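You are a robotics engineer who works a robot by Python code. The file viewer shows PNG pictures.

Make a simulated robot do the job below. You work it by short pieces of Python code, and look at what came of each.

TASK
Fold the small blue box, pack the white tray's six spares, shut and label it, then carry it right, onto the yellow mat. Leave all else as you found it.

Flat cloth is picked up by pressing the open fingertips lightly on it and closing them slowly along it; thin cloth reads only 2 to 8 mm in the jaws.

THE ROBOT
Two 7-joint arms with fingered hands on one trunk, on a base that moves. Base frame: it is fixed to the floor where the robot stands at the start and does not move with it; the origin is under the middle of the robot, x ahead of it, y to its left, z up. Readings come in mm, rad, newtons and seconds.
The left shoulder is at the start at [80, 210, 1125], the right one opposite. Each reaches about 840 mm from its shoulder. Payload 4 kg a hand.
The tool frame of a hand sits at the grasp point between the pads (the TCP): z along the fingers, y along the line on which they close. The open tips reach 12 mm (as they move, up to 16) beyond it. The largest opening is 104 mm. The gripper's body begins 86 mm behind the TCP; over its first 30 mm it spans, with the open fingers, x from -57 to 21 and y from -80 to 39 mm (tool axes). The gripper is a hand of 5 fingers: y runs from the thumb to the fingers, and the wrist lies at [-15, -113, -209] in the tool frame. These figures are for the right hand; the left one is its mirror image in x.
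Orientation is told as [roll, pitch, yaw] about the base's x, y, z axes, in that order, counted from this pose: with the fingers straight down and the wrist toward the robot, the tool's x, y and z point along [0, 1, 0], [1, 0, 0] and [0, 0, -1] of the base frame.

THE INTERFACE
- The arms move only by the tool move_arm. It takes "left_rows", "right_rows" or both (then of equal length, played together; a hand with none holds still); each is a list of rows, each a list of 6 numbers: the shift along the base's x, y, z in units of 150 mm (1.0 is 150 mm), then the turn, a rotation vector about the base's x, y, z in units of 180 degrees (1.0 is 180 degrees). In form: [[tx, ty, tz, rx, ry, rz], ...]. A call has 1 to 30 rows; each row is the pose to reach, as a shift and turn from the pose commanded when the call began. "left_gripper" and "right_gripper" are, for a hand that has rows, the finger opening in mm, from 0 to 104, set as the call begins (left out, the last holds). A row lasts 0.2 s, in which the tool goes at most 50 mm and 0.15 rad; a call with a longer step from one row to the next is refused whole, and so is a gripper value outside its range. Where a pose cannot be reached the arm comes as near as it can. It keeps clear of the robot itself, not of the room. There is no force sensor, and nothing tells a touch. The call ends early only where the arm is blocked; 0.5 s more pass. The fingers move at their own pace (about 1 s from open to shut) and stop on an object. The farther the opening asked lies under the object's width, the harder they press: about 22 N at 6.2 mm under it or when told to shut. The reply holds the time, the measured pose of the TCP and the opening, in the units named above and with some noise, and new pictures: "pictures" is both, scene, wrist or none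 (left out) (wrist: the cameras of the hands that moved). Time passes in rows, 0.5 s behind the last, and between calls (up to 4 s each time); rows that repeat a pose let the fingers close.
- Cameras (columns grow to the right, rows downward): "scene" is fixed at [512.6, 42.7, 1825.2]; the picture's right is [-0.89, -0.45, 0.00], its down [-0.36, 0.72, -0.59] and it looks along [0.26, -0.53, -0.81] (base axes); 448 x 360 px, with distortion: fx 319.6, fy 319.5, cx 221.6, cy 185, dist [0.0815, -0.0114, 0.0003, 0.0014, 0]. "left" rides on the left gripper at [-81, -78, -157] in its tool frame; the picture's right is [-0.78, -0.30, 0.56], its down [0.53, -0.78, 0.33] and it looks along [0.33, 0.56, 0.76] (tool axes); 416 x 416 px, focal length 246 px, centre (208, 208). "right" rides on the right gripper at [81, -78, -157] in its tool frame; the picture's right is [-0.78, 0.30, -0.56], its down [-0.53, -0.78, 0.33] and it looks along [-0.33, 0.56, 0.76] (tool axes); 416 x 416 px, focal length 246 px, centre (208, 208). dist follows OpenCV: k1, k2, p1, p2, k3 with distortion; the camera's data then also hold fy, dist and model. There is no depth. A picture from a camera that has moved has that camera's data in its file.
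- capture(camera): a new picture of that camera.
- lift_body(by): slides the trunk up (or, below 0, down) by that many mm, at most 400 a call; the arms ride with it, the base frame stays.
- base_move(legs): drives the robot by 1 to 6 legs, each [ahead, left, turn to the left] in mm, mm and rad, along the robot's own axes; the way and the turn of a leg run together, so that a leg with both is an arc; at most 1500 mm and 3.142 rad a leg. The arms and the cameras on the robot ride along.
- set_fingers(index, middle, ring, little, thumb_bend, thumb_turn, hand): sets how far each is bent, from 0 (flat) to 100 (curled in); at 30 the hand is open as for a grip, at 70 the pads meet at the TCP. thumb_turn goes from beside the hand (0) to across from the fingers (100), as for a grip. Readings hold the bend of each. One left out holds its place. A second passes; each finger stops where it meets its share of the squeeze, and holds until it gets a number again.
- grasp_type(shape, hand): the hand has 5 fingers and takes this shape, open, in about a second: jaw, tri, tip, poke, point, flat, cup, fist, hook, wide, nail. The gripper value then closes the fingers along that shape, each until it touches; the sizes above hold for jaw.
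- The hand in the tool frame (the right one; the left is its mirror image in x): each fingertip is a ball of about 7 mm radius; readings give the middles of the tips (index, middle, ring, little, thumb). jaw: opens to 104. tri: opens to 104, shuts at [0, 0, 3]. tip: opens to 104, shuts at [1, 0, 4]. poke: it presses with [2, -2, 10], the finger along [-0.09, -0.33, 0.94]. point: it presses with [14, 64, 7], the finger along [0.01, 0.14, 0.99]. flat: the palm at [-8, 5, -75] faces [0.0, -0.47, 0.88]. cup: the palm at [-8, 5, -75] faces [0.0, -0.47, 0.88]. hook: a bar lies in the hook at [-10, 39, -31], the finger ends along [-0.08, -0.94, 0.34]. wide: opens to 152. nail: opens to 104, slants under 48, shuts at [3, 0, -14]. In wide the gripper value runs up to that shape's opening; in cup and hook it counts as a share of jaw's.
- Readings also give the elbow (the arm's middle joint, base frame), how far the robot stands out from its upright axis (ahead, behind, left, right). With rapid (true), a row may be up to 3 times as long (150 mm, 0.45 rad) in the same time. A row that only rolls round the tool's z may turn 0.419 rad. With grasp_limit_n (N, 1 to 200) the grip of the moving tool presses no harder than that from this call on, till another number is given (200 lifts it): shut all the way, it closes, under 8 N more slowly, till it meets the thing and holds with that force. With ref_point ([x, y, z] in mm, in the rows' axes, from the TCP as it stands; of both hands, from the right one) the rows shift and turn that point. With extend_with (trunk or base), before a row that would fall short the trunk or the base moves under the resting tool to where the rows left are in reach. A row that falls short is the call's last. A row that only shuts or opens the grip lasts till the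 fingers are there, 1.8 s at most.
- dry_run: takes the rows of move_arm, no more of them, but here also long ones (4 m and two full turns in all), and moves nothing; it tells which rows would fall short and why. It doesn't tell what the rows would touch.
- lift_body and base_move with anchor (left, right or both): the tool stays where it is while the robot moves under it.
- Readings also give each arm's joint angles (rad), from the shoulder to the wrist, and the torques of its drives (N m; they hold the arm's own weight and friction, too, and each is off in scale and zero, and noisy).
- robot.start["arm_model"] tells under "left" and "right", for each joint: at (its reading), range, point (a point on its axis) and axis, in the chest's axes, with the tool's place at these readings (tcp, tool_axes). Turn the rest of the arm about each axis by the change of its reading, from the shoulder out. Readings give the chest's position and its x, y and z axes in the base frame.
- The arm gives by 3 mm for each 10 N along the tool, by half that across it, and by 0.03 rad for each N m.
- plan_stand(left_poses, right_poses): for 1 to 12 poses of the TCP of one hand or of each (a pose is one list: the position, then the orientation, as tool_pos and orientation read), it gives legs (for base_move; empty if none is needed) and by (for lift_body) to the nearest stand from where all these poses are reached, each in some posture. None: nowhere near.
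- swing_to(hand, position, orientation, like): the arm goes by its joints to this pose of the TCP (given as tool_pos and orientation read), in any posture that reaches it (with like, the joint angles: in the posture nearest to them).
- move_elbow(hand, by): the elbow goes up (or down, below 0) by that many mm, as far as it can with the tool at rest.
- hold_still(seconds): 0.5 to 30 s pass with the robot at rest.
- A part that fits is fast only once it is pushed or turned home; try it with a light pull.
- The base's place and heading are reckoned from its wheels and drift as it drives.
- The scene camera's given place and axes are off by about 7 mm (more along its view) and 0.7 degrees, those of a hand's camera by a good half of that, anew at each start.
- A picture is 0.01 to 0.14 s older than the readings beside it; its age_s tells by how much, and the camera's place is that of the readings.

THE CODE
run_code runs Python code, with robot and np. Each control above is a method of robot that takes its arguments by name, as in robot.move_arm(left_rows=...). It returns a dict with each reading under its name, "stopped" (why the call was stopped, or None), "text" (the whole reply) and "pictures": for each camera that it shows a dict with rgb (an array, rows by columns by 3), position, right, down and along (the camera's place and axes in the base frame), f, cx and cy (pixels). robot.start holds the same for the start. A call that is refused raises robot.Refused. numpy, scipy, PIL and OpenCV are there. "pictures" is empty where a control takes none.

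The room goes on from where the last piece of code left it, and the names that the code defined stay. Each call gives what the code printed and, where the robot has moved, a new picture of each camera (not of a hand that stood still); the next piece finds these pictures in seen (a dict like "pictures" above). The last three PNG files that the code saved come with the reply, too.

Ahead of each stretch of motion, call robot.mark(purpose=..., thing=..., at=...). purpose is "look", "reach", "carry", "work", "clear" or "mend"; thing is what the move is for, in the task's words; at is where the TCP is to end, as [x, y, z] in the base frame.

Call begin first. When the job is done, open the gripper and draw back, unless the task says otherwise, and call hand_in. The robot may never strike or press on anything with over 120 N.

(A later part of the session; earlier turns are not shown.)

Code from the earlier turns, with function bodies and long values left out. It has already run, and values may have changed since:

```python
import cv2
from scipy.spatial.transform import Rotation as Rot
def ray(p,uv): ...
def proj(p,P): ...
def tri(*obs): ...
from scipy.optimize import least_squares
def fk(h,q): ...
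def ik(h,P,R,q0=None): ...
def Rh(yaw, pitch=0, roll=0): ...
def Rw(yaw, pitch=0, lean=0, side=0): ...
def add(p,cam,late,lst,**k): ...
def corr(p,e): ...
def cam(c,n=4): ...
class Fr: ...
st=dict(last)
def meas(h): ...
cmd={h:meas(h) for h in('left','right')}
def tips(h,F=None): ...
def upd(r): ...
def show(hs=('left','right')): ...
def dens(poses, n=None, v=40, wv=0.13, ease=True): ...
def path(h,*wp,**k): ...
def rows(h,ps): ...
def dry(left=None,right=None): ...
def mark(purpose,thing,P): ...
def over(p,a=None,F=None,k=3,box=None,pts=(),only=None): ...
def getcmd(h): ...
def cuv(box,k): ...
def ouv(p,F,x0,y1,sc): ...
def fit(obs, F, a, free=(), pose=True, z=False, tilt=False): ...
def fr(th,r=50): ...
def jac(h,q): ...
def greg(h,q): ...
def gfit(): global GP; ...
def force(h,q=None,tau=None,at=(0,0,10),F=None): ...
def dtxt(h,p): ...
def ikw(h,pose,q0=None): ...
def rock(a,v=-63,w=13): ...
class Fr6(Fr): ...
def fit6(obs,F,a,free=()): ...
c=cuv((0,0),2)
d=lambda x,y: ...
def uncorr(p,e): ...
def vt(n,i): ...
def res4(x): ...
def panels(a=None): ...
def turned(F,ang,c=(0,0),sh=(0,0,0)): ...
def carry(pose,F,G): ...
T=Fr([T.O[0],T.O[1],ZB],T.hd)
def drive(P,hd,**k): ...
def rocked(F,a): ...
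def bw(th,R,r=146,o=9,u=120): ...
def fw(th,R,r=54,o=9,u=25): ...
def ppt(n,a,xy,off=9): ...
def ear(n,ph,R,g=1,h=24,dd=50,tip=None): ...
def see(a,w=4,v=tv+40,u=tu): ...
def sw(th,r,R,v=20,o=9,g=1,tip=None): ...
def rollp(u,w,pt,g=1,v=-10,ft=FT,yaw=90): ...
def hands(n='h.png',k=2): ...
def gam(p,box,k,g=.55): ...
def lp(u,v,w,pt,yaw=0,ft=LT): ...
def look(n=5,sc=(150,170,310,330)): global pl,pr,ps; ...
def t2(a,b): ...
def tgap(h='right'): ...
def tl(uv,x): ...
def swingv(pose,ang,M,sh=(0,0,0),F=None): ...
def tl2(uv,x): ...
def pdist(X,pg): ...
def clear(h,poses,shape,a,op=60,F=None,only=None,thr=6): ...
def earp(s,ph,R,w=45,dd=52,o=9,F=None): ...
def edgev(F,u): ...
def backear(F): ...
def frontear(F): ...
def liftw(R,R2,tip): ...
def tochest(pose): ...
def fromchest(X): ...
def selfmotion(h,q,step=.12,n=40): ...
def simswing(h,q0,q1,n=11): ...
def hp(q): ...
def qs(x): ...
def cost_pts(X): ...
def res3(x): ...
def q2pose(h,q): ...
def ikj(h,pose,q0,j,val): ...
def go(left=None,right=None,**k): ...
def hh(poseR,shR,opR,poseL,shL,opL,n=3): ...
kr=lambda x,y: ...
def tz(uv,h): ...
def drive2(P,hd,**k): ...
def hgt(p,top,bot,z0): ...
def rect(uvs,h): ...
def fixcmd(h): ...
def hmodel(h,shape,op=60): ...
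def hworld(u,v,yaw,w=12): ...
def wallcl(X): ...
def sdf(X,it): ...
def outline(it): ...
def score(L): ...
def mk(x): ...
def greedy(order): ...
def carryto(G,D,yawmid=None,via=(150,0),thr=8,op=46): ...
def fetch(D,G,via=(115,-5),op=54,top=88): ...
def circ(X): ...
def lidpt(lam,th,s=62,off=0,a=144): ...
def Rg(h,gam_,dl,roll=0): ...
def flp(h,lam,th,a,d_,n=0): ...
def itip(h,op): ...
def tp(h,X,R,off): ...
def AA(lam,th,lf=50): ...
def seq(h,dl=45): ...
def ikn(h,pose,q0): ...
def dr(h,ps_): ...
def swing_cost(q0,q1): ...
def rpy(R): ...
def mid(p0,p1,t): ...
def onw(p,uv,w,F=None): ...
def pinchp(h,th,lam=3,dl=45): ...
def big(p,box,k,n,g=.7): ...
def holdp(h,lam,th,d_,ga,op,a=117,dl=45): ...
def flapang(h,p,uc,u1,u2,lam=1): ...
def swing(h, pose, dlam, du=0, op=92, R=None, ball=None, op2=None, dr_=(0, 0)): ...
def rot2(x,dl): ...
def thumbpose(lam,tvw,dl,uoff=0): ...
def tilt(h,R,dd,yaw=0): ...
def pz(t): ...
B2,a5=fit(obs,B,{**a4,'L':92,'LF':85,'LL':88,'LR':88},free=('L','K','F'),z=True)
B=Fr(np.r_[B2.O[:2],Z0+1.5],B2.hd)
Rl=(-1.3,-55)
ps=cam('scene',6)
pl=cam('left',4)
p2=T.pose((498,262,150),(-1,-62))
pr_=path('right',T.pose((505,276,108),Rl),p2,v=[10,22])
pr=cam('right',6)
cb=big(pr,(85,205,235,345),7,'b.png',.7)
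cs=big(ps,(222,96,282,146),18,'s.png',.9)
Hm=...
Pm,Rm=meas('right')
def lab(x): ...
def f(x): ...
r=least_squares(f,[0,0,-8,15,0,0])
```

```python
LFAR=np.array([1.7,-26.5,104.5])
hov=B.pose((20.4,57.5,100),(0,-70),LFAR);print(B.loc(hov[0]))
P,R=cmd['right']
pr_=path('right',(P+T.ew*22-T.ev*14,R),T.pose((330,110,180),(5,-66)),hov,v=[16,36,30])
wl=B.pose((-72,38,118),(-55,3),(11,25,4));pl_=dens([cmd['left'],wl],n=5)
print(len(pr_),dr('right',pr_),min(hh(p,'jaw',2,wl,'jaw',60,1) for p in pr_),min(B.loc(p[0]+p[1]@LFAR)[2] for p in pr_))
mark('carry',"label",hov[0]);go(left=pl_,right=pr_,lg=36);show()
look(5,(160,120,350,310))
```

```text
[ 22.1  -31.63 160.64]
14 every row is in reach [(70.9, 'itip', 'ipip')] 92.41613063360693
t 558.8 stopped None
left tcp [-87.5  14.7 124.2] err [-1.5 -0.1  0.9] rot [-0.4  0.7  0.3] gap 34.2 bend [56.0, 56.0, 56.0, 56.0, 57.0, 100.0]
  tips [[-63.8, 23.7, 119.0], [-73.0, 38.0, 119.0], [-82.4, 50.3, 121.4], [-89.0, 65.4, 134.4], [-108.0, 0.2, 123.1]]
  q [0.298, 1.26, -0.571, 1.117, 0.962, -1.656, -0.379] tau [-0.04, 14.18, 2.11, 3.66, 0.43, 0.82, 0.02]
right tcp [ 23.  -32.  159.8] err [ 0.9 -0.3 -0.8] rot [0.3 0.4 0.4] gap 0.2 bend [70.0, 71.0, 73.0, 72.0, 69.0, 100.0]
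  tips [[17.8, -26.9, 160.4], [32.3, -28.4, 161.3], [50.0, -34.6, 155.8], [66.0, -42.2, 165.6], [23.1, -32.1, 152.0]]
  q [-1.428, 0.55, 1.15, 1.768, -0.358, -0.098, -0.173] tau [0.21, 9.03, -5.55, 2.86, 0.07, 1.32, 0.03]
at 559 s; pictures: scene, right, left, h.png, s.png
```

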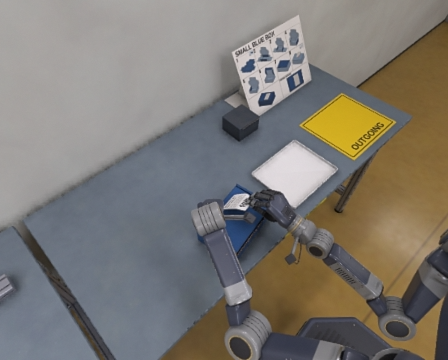

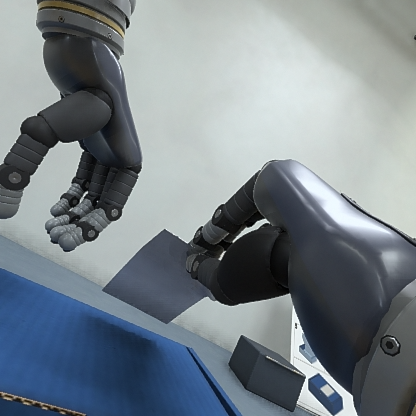

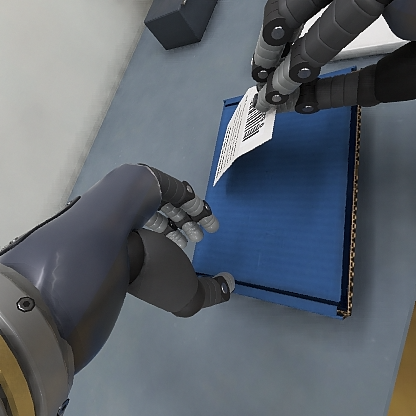

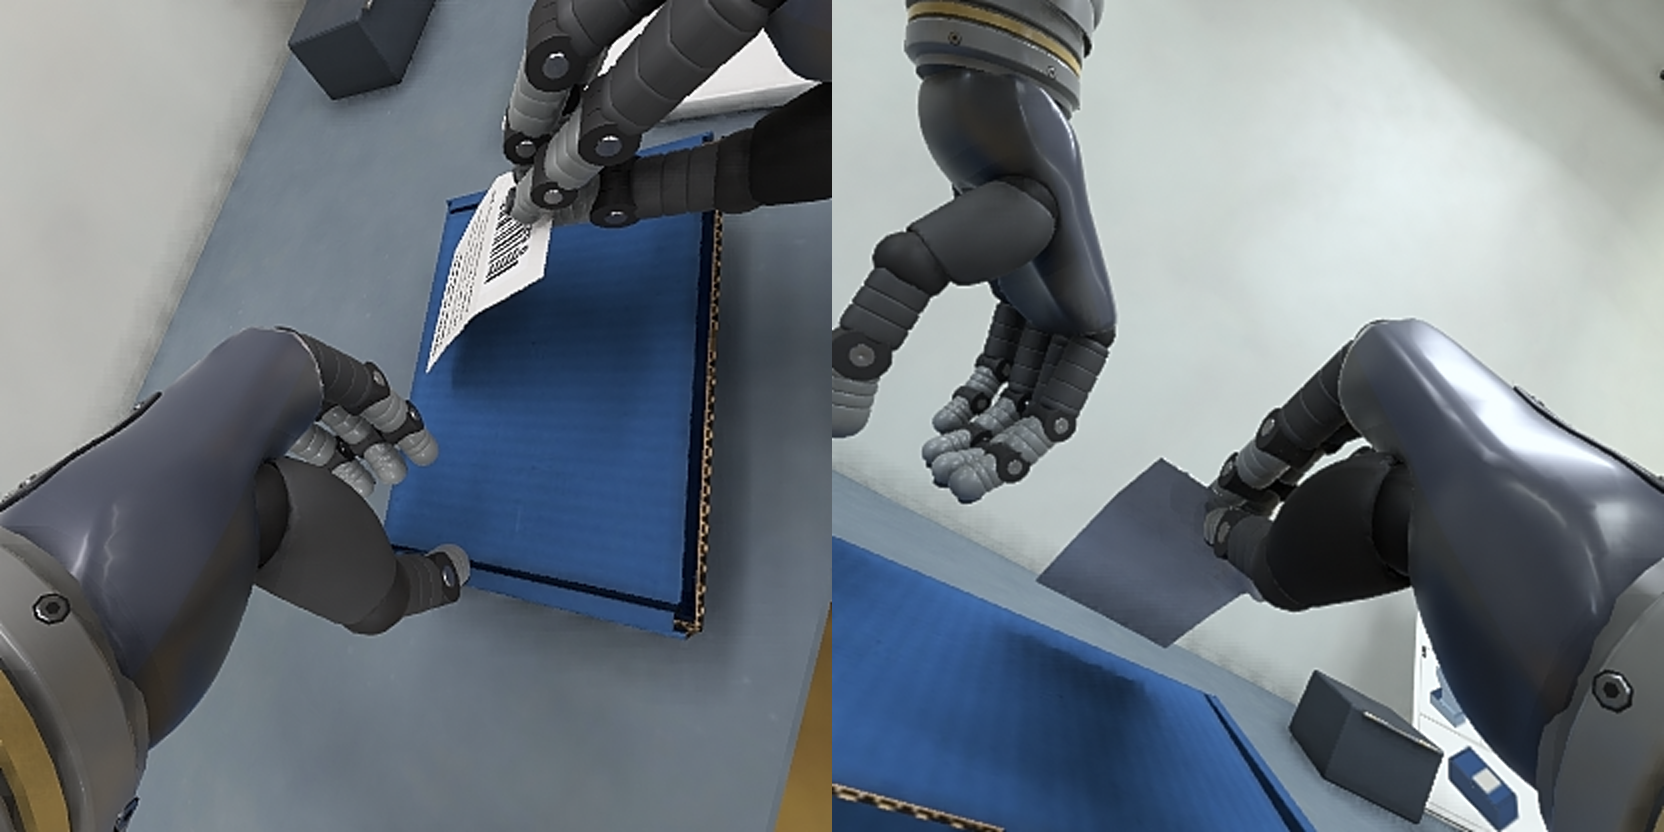

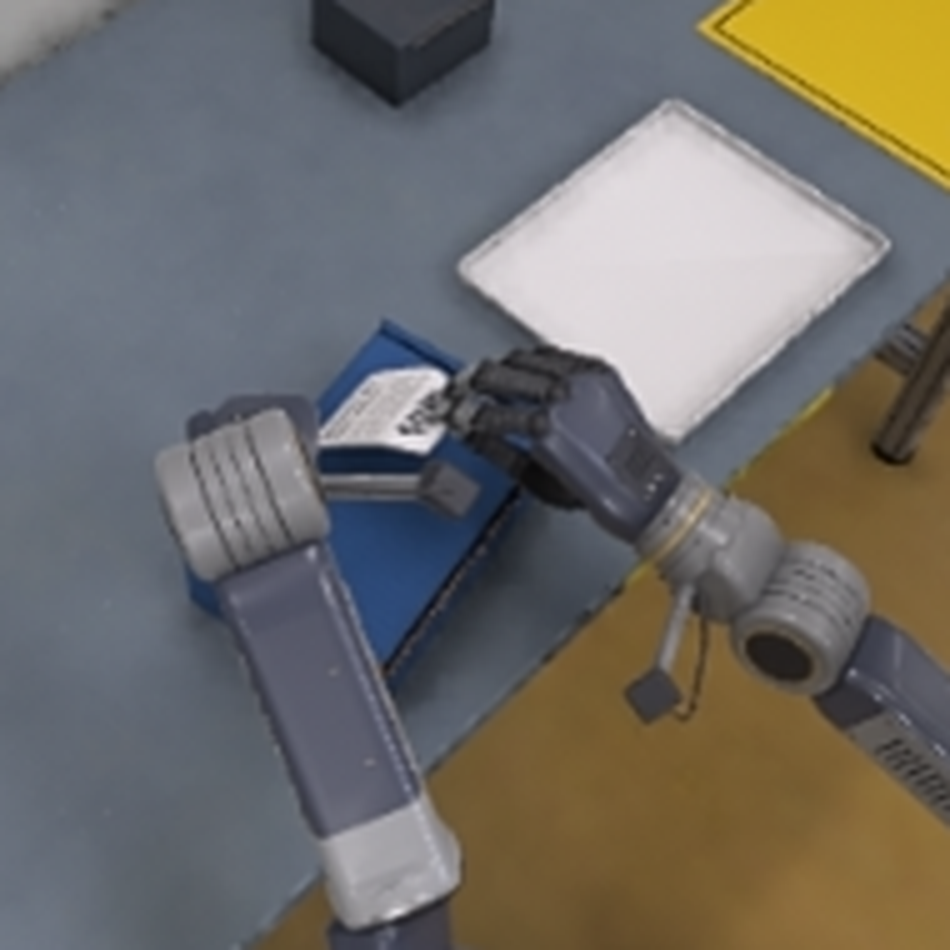

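```python
ca=big(pl,(185,55,375,330),4,'a.png',.85);cb=big(pr,(0,215,260,416),4,'b.png',.7)
for nm,a_,b_ in(('near-left',c(544,278),d(1162,458)),('far-left',c(427,374),d(1037,580))):
    X,res=tri((pl,a_),(pr,b_));print(nm,B.loc(X).round(1),res)
X,res=tri((pl,c(449,200)),(pr,d(1213,694)));print('back-right corner',B.loc(X).round(1),res)
print('box from left cam',[onw(pl,c(*uv),68).tolist() for uv in((449,200),(711,134),(699,629),(388,545))],'lid',[onw(pl,c(*uv),w_).tolist() for uv,w_ in(((680,603),64.5),((452,212),68.5))])
```

```text
near-left [-13.6 -39.  161.6] [0.7, 0.7]
far-left [-15.9  45.8  93. ] [0.2, 0.2]
back-right corner [109.7  69.2  72.3] [2.4, 2.4]
box from left cam [[116.9, 72.4, 68.0], [115.9, -74.9, 68.0], [-110.7, -79.9, 68.0], [-104.6, 67.0, 68.0]] lid [[-103.1, -72.9, 64.5], [106.2, 67.8, 68.5]]
at 559 s; pictures: a.png, b.png
```

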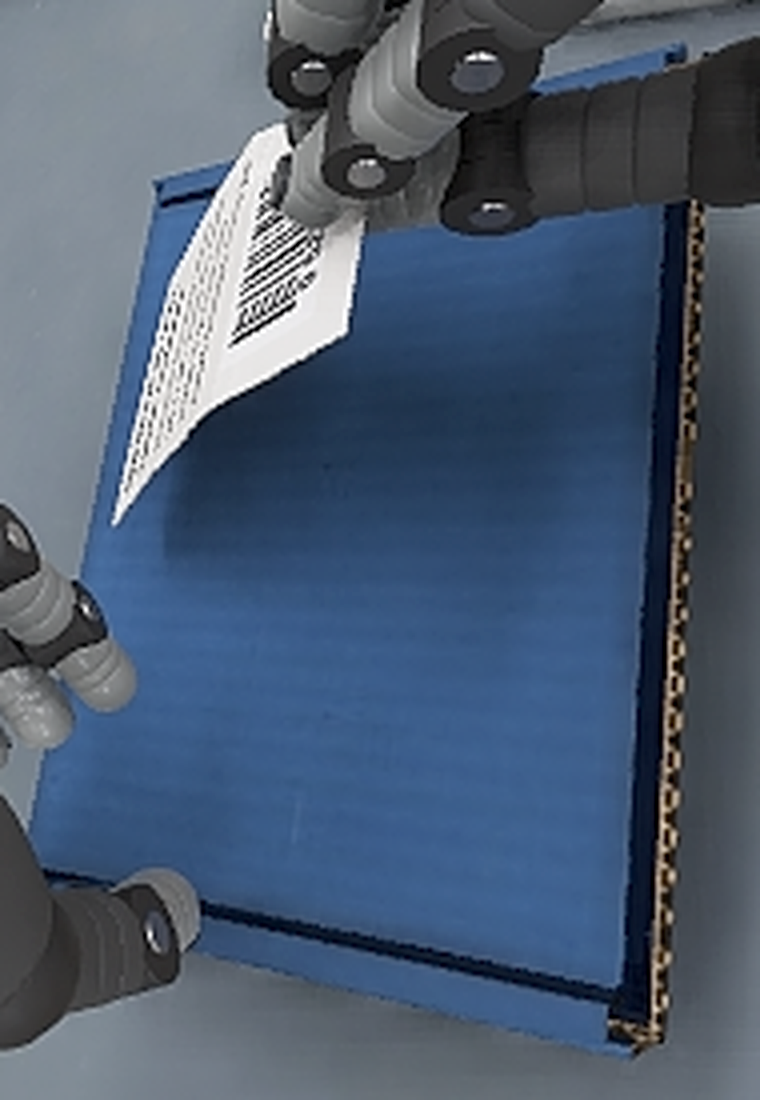

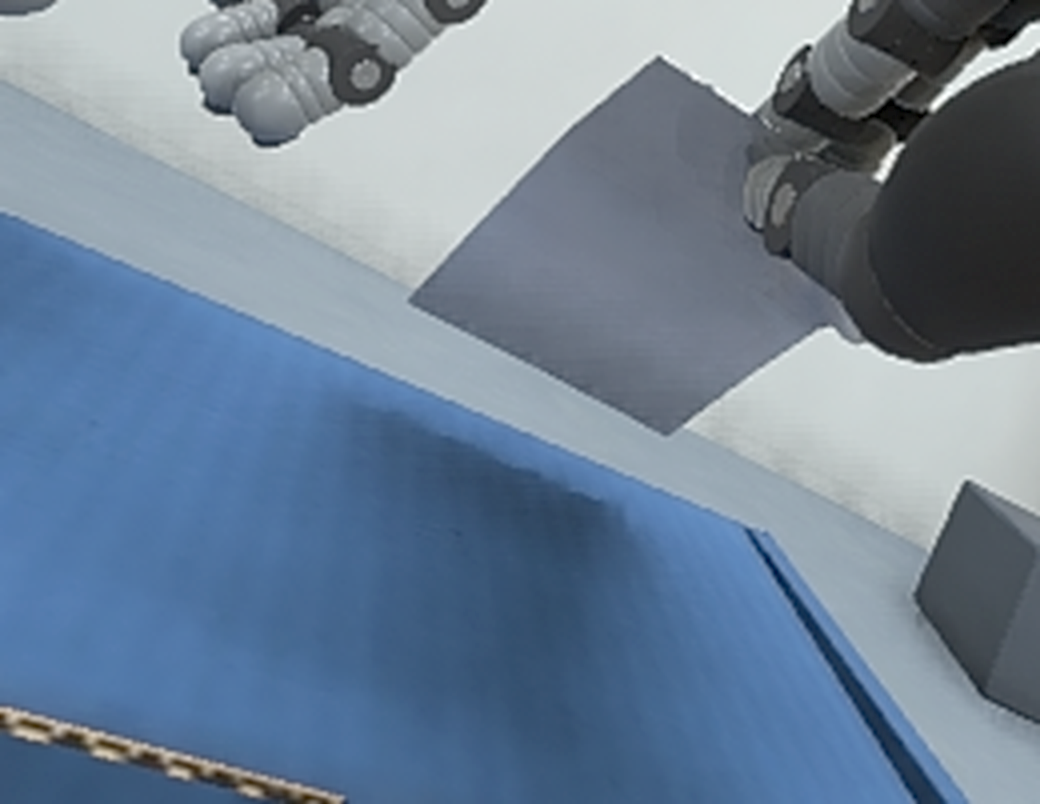

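```python
Pm,Rm=meas('right');NE=(B.P(23.9,-39,161.6)-Pm)@Rm;print(NE.round(1));er=B.loc(Pm)-B.loc(cmd['right'][0])
W=[B.pose(np.array([22.4,v_,w_])-er*[1,1,0],(-1.2,pt),NE) for v_,w_,pt in[(-30.5,143,-70),(-30.3,137.5,-70),(-40.6,124.3,-68),(-46.6,112.3,-66),(-49.2,104,-64)]]
pr_=path('right',*W,v=[9,5,8,8,6]);print(len(pr_),dr('right',pr_));x=np.array(st['right_joint angles'])
for p in pr_: x,e=ikn('right',p,x)
print(x.round(2),clear('right',pr_[-1:],'jaw',a5,12,thr=12)[:4])
mark('carry',"label",W[-1][0]);go(right=pr_);show(['right'])
look(5,None);ca=big(pl,(185,55,375,330),4,'a.png',.85)
```

```text
[-0.9 -0.8 -7.2]
9 every row is in reach
[-1.61  0.58  1.39  1.73 -0.39 -0.04 -0.2 ] [(('F', 'tip_'), (9.4, 0)), (('L', 'tip_'), (np.float64(9.7), 0)), (('LF', 'tip_'), (10.7, 0))]
t 561.1 stopped None
right tcp [ 20.2 -42.6 101.1] err [-0.6 -0.6 -0.4] rot [0.5 0.5 0.3] gap 0.2 bend [70.0, 72.0, 73.0, 72.0, 69.0, 100.0]
  tips [[15.2, -37.4, 101.1], [29.6, -39.1, 102.2], [47.2, -46.2, 97.4], [63.0, -53.1, 107.9], [19.1, -44.4, 93.3]]
  q [-1.618, 0.585, 1.396, 1.738, -0.391, -0.054, -0.192] tau [0.06, 7.75, -6.21, 3.03, -0.03, 1.35, 0.09]
at 561 s; pictures: scene, right, h.png, a.png
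```

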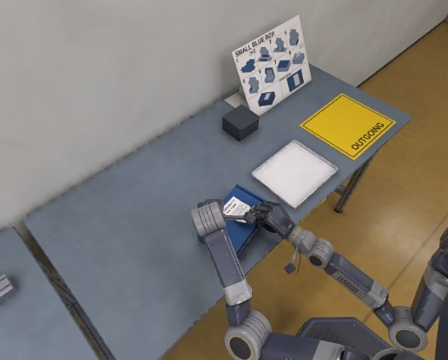

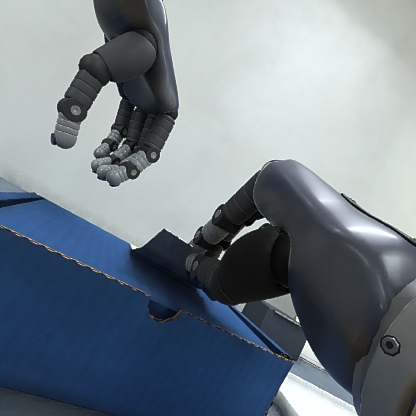

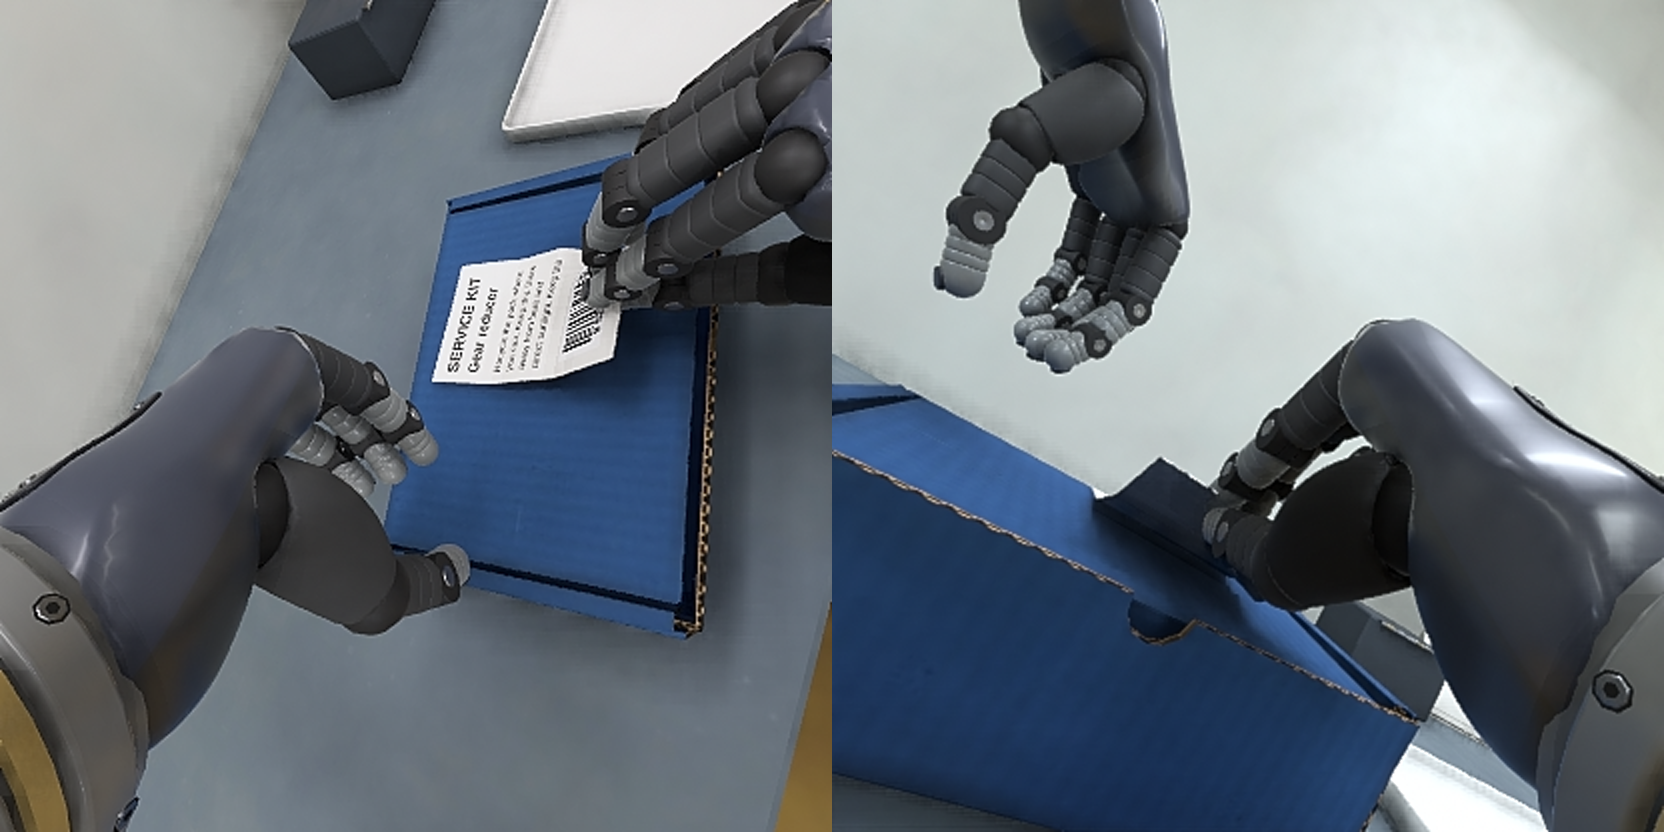

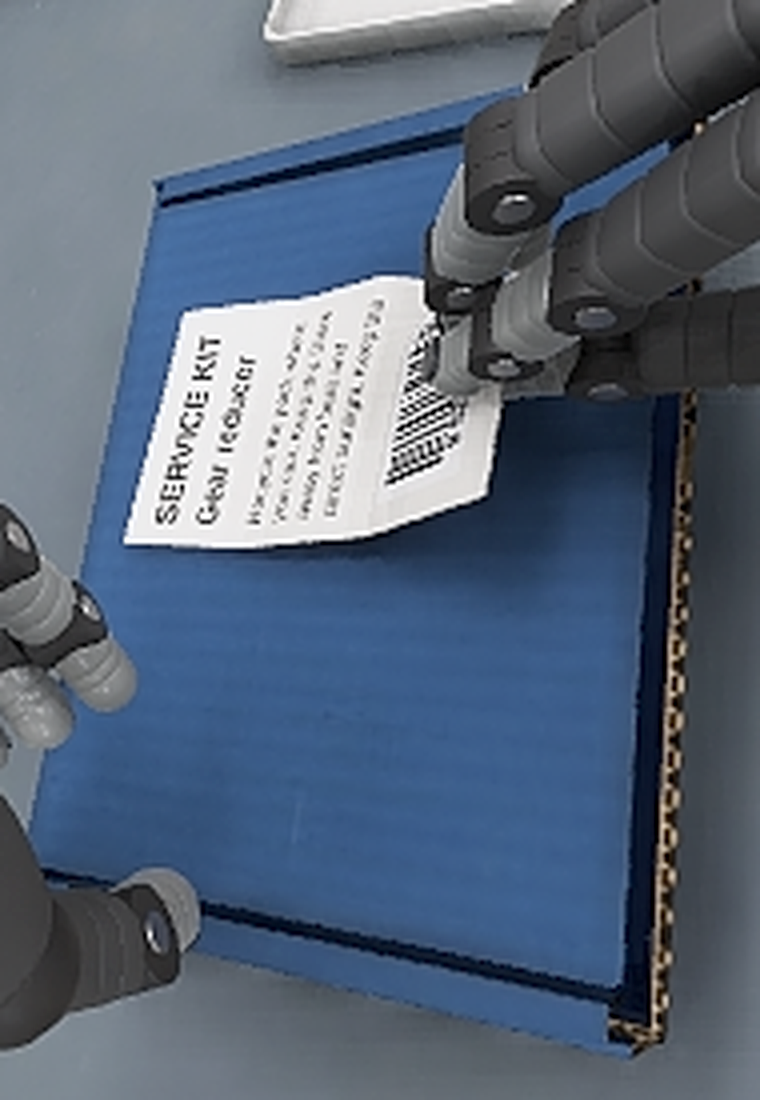

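```python
print('far-left',onw(pl,ca(124,543),68.5),'far-right',onw(pl,ca(185,311),68.5),'left edge',onw(pl,ca(240,548),68.5),'hinge line',onw(pl,ca(158,215),68.5),onw(pl,ca(85,555),68.5))
X,res=tri((pl,ca(488,496)),(pr,d(1160,458)));print('near-left',B.loc(X).round(1),res)
print(st['left_fingertips'])
ML=np.array(st['left_fingertips'][1])
for yw in(-55,-40,-30):
    p=B.pose((22,38,74),(yw,3),ML);print(yw,B.loc(p[0]+np.array(st['left_fingertips'])@p[1].T).round(0).tolist(),hh(cmd['right'],'jaw',2,p,'jaw',36,2),dr('left',[p]))
```

```text
far-left [-10.3  58.7  68.5] far-right [64.6 52.7 68.5] left edge [-12.4  21.7  68.5] hinge line [102.5  69.6  68.5] [-13.8  71.6  68.5]
near-left [-15.7 -48.1 102.3] [0.6, 0.6]
[[-6.3, 24.7, 4.1], [10.7, 25.5, 3.8], [26.1, 24.8, 1.2], [42.1, 27.5, -12.2], [0.1, -25.1, 2.4]]
-55 [[31.0, 24.0, 74.0], [22.0, 38.0, 74.0], [13.0, 50.0, 77.0], [6.0, 65.0, 90.0], [-13.0, 0.0, 78.0]] [(27.0, 'ipip', 'tmc'), (28.2, 'idip', 'tmc')] every row is in reach
-40 [[34.0, 26.0, 74.0], [22.0, 38.0, 74.0], [10.0, 47.0, 77.0], [-0.0, 60.0, 90.0], [-2.0, -7.0, 78.0]] [(14.1, 'idip', 'tmcp'), (15.6, 'itip', 'tmcp')] every row is in reach
-30 [[36.0, 29.0, 74.0], [22.0, 38.0, 74.0], [8.0, 45.0, 77.0], [-4.0, 56.0, 90.0], [6.0, -11.0, 78.0]] [(5.8, 'idip', 'tmcp'), (7.7, 'itip', 'tip_')] every row is in reach
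at 561 s; pictures: scene
```

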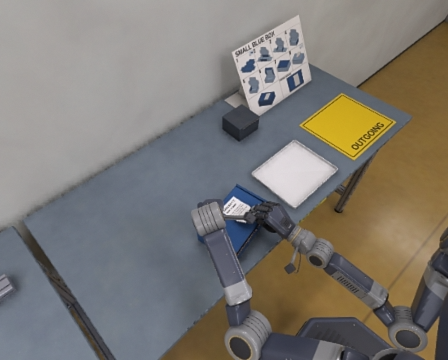

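```python
P,R=cmd['right'];Rz=Rot.from_euler('z',3,degrees=True).as_matrix();c0=P+R@NE
pr2=(c0-Rz@R@NE-B.ev*.8,Rz@R)
ph=B.pose((23,38,88),(-55,6),ML)
pl_=path('left',B.pose((-15,40,108),(-55,5),ML),ph,v=[30,16]);pr_=dens([cmd['right'],pr2],n=2)
print(len(pl_),min(hh(pr2,'jaw',2,p,'jaw',36,1) for p in pl_))
mark('reach',"label",ph[0]);go(left=pl_,right=pr_);show(['left'])
look(5,None);ca=big(pl,(150,90,375,330),4,'a.png',.85)
```

```text
5 [(29.8, 'itip', 'tip_')]
t 562.6 stopped None
left tcp [10.  15.8 95.1] err [1.3 0.9 0.7] rot [-0.5  0.7  0.3] gap 34.5 bend [56.0, 56.0, 56.0, 56.0, 57.0, 100.0]
  tips [[33.4, 24.6, 88.6], [24.2, 38.9, 88.6], [14.9, 51.3, 91.0], [8.9, 66.8, 103.9], [-10.4, 0.3, 95.2]]
  q [0.086, 1.299, -0.658, 0.949, 0.901, -1.532, -0.274] tau [-0.19, 14.98, 2.8, 3.78, 0.47, 0.72, -0.08]
at 563 s; pictures: scene, right, left, h.png, a.png
```

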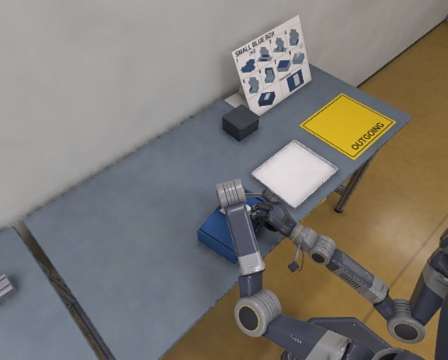

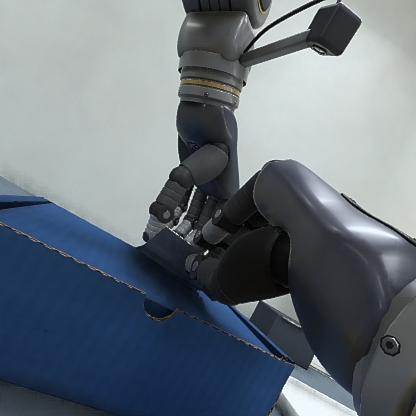

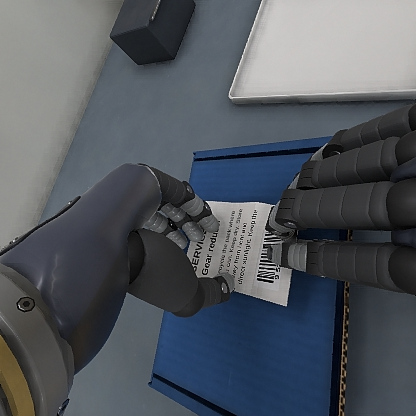

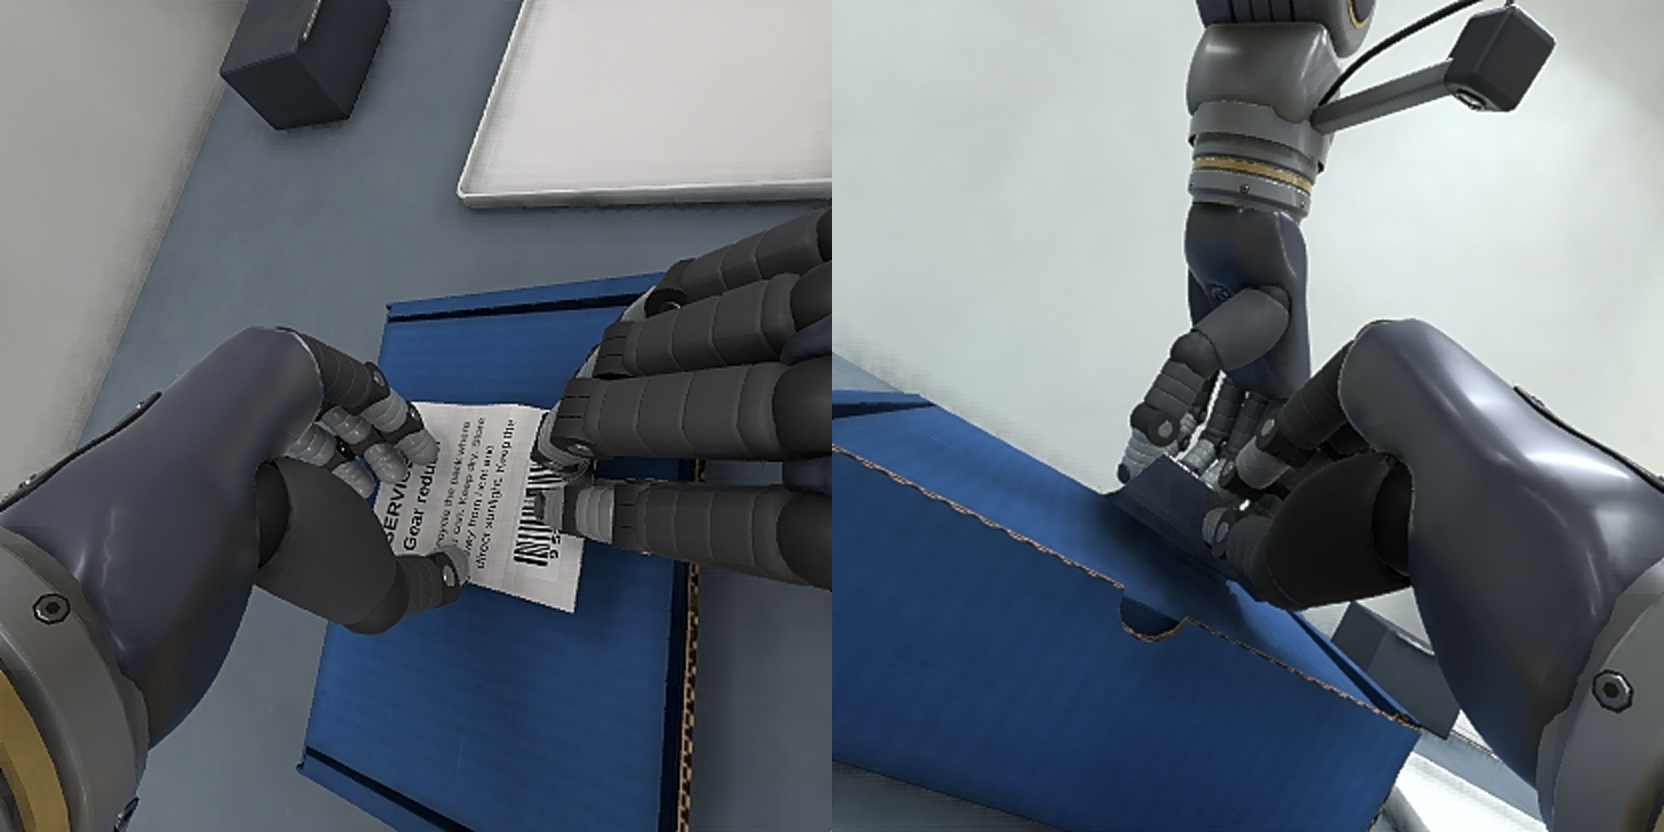

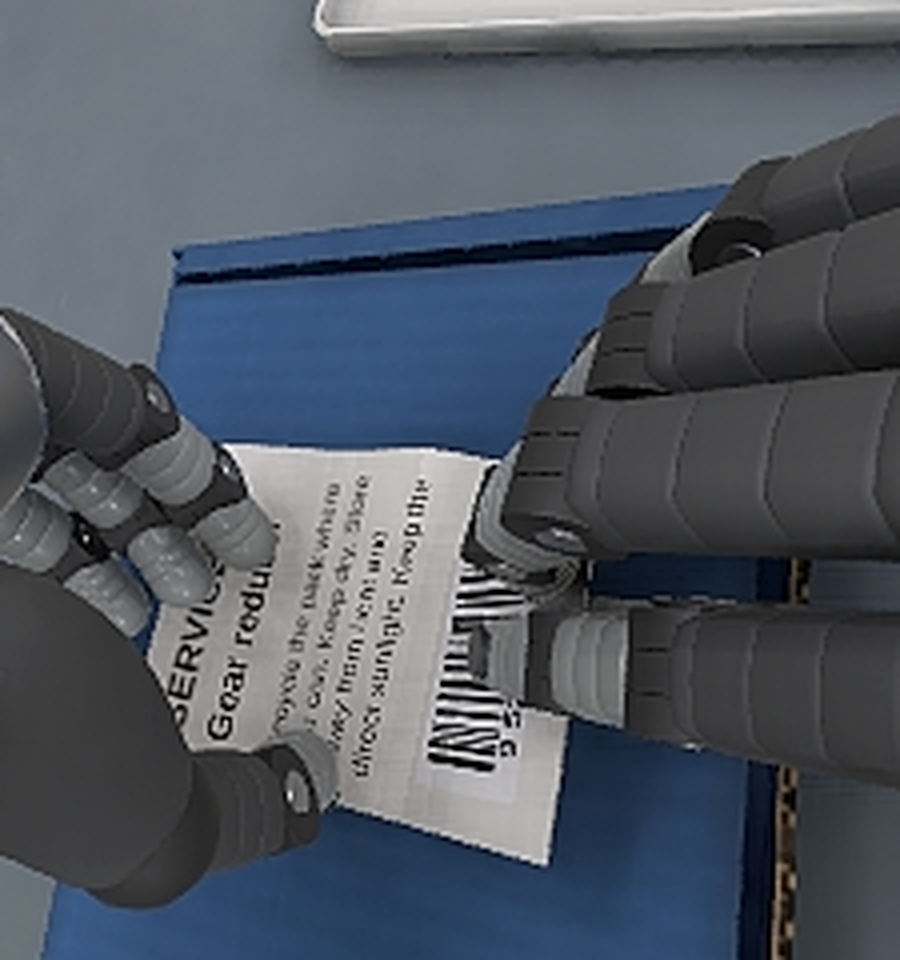

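```python
print('right edge',onw(pl,ca(235,445),68.5),onw(pl,ca(330,448),68.5))
pd=B.pose((22,37.5,70.5),(-55,6),ML);pl_=path('left',pd,v=7)
mark('work',"label",pd[0]);go(left=pl_);print(tips('left').round(1).tolist(),force('left'),(B.loc(meas('left')[0])-B.loc(pd[0])).round(1))
P,R=cmd['right'];pr_=[(P+B.ew*2,R)]*2+dens([(P+B.ew*2,R),(P-B.ev*22+B.ew*4,R),(P-B.ev*50+B.ew*14+B.eu*10,R)],v=[9,18])
print(dr('right',pr_))
mark('clear',"label",pr_[-1][0]);go(right=pr_,rg=16);print(st['right_finger_gap'],st['right_joint angles'])
look(5,None);ca=big(pl,(150,90,375,330),4,'a.png',.85)
```

```text
right edge [60.5 44.2 68.5] [60.2 18.  68.5]
[[32.8, 22.9, 74.8], [22.9, 37.0, 76.3], [14.4, 49.7, 77.3], [8.3, 65.1, 90.2], [-11.1, -1.3, 81.0]] [-1.6 -0.5 -7.4] [ 1.6 -0.2  4.2]
every row is in reach
18.3 [-1.395, 0.103, 0.826, 1.955, -1.075, -0.442, 0.878]
at 568 s; pictures: scene, right, left, h.png, a.png
```

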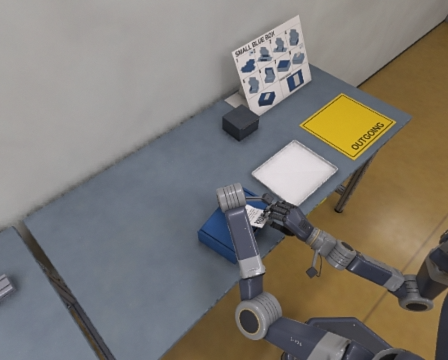

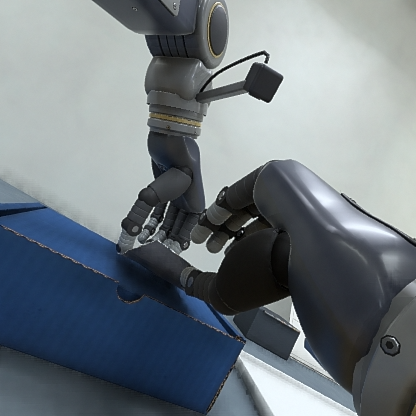

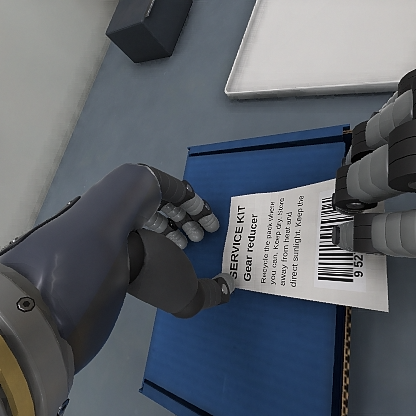

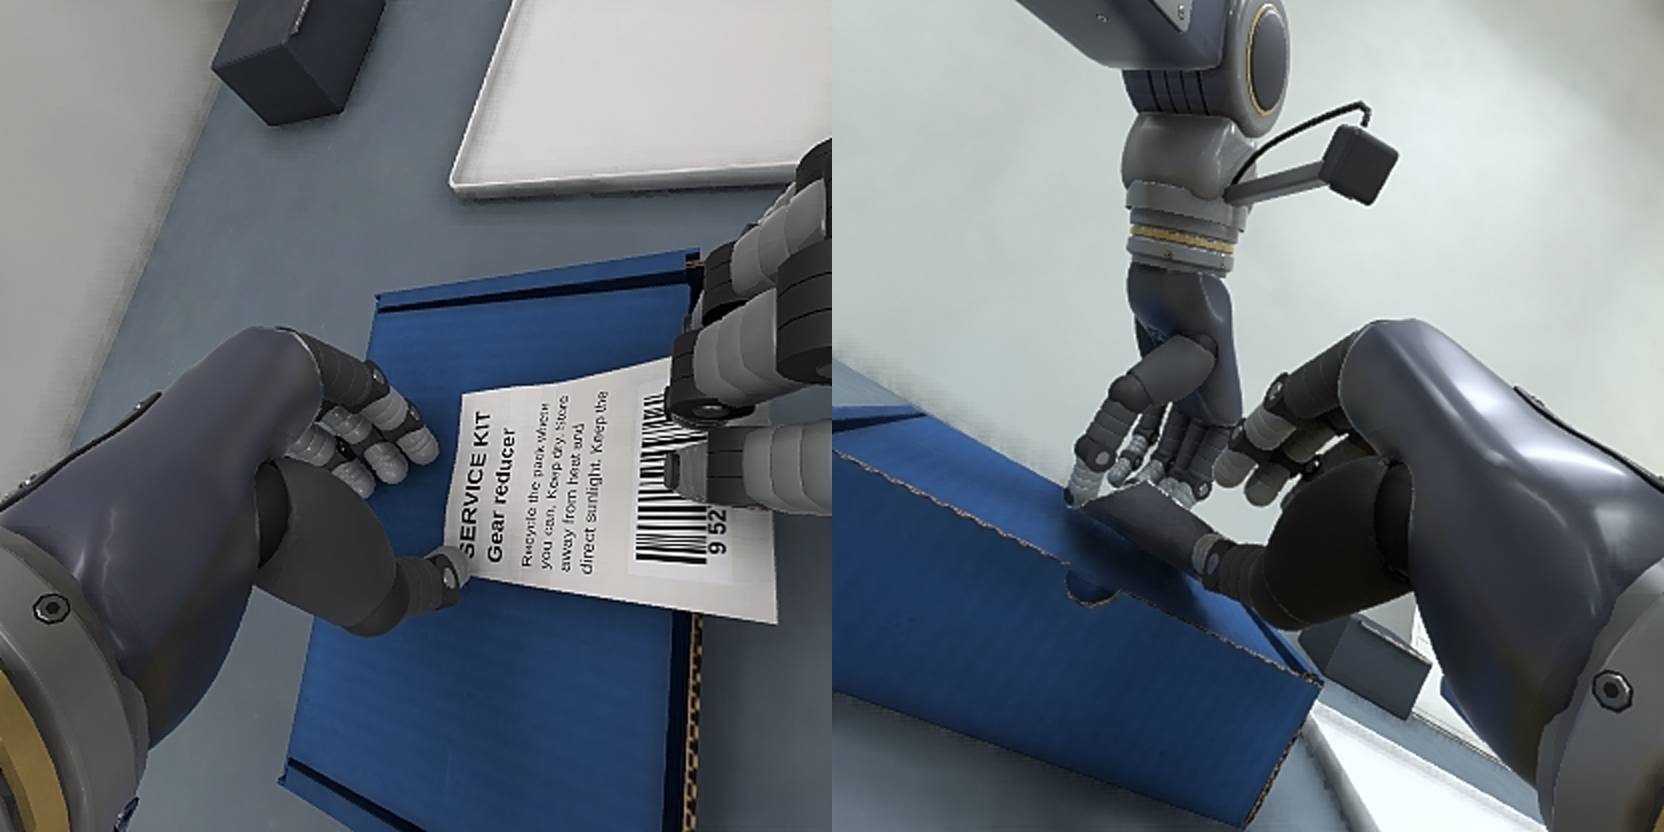

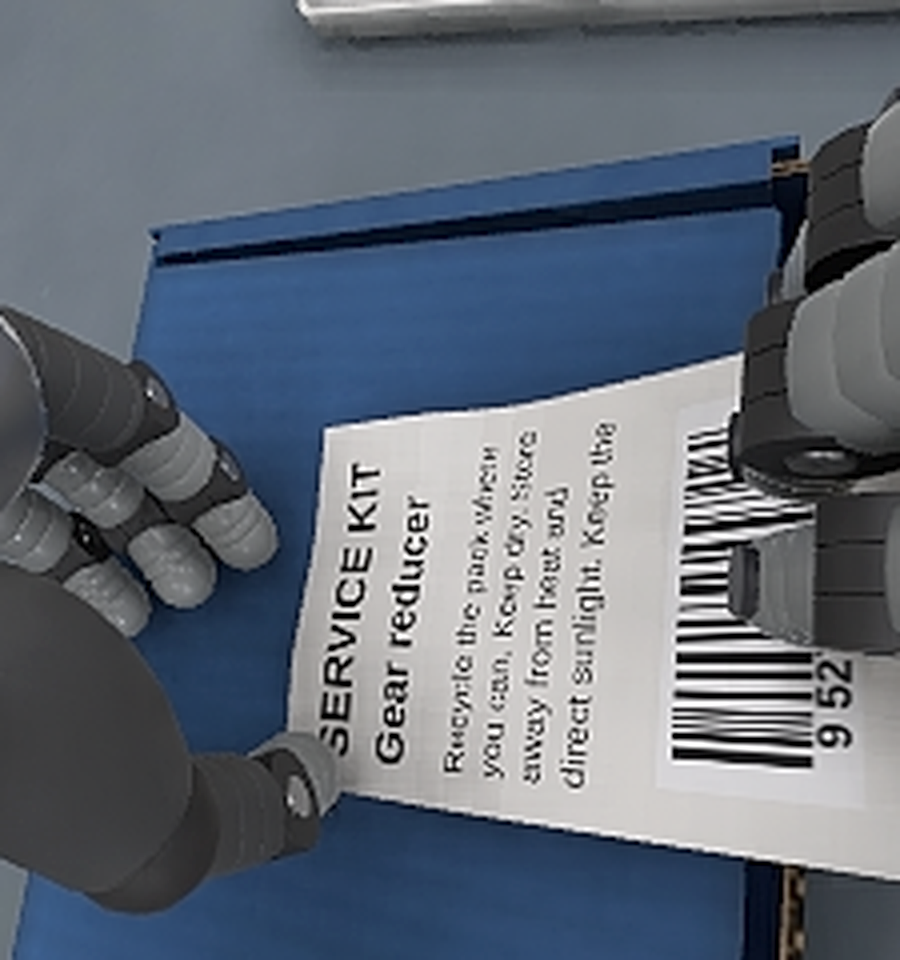

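```python
print(st['time_s'],st['right_fingertips'],st['right_bend'],st['left_fingertips']);show()
pr=cam('right',8);cb=big(pr,(100,200,240,320),8,'b.png',.55)
Pm,Rm=meas('right')
X,res=tri((pl,c(777,624)),(pr,d(1135,482)));print('near-left',B.loc(X).round(1),res,'tool',((X-Pm)@Rm).round(1))
print('far',onw(pl,ca(325,427),68),onw(pl,ca(288,715),68),'box',onw(pl,c(377,297),68),onw(pl,c(280,780),68))
```

```text
567.5 [[6.3, 14.9, 4.2], [-11.6, 15.4, 4.5], [-27.0, 14.7, 0.8], [-41.8, 18.0, -11.7], [0.5, -19.2, 2.6]] [64.0, 63.0, 64.0, 64.0, 62.0, 100.0] [[-6.3, 24.7, 4.1], [11.0, 26.8, 3.8], [26.1, 24.8, 1.2], [42.1, 27.5, -12.2], [-0.9, -25.5, 2.5]]
t 567.5 stopped None
left tcp [10.3 15.  80.3] err [2.6 0.6 3.4] rot [-1.   0.1  0.1] gap 36.5 bend [56.0, 56.0, 56.0, 56.0, 55.0, 100.0]
  tips [[33.8, 23.7, 74.1], [25.6, 39.1, 74.0], [15.5, 50.4, 76.7], [9.4, 65.9, 89.6], [-10.2, -0.5, 80.1]]
  q [0.096, 1.262, -0.66, 0.976, 0.888, -1.508, -0.281] tau [0.62, 10.76, 0.97, 2.18, -0.12, -0.3, -0.01]
right tcp [ 30.8 -92.9 114.3] err [ 0.3 -0.1 -1.2] rot [0.4 0.5 0.3] gap 18.3 bend [64.0, 63.0, 64.0, 64.0, 62.0, 100.0]
  tips [[24.2, -82.7, 125.8], [42.0, -81.6, 126.0], [57.5, -84.7, 127.0], [72.7, -93.8, 135.4], [30.4, -99.2, 96.0]]
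  q [-1.395, 0.103, 0.826, 1.955, -1.075, -0.442, 0.878] tau [0.13, 4.29, -1.7, 3.45, -0.56, 0.9, 0.06]
near-left [ -7.7 -98.2 104.4] [2.1, 2.1] tool [ 38.6 -10.8   1. ]
far [61.8 11.9 68. ] [-0.5 10.4 68. ] box [115.5  71.5  68. ] [-113.8   72.4   68. ]
at 568 s; pictures: b.png
```

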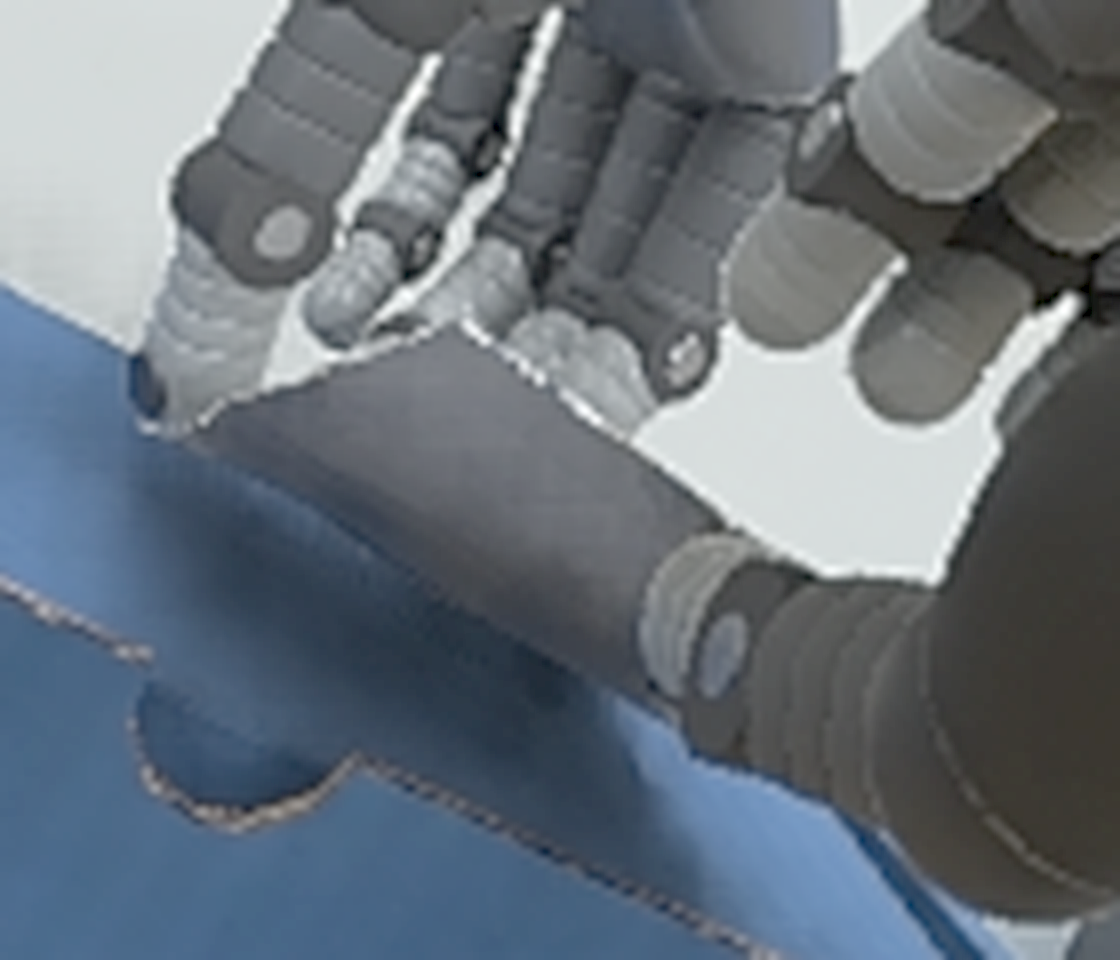

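```python
PL0,RL0=cmd['left'];pl_=dens([cmd['left'],(PL0+B.ew*22,RL0)],n=2)
P,R=cmd['right'];tg=(P+B.ev*45-B.eu*7.5-B.ew*5,R);pr_=[cmd['right']]*2+dens([cmd['right'],tg],v=9)
print(dr('right',pr_))
mark('mend',"label",tg[0]);go(left=pl_,right=pr_);show(['right'])
look(5,None);ca=big(pl,(150,90,375,330),4,'a.png',.85);cb=big(pr,(100,200,240,320),8,'b.png',.55)
```

```text
every row is in reach
t 569.9 stopped None
right tcp [ 23.3 -47.8 110. ] err [ 0.3  0.  -0.5] rot [0.3 0.4 0.1] gap 16.5 bend [64.0, 63.0, 64.0, 64.0, 63.0, 100.0]
  tips [[16.7, -37.7, 121.5], [34.5, -36.6, 121.7], [50.1, -39.7, 122.7], [65.2, -48.9, 131.2], [23.8, -53.8, 90.5]]
  q [-1.26, 0.271, 0.81, 1.799, -1.0, -0.305, 0.726] tau [-0.08, 6.55, -2.8, 3.72, -0.36, 1.09, 0.12]
at 570 s; pictures: scene, right, left, h.png, a.png, b.png
```

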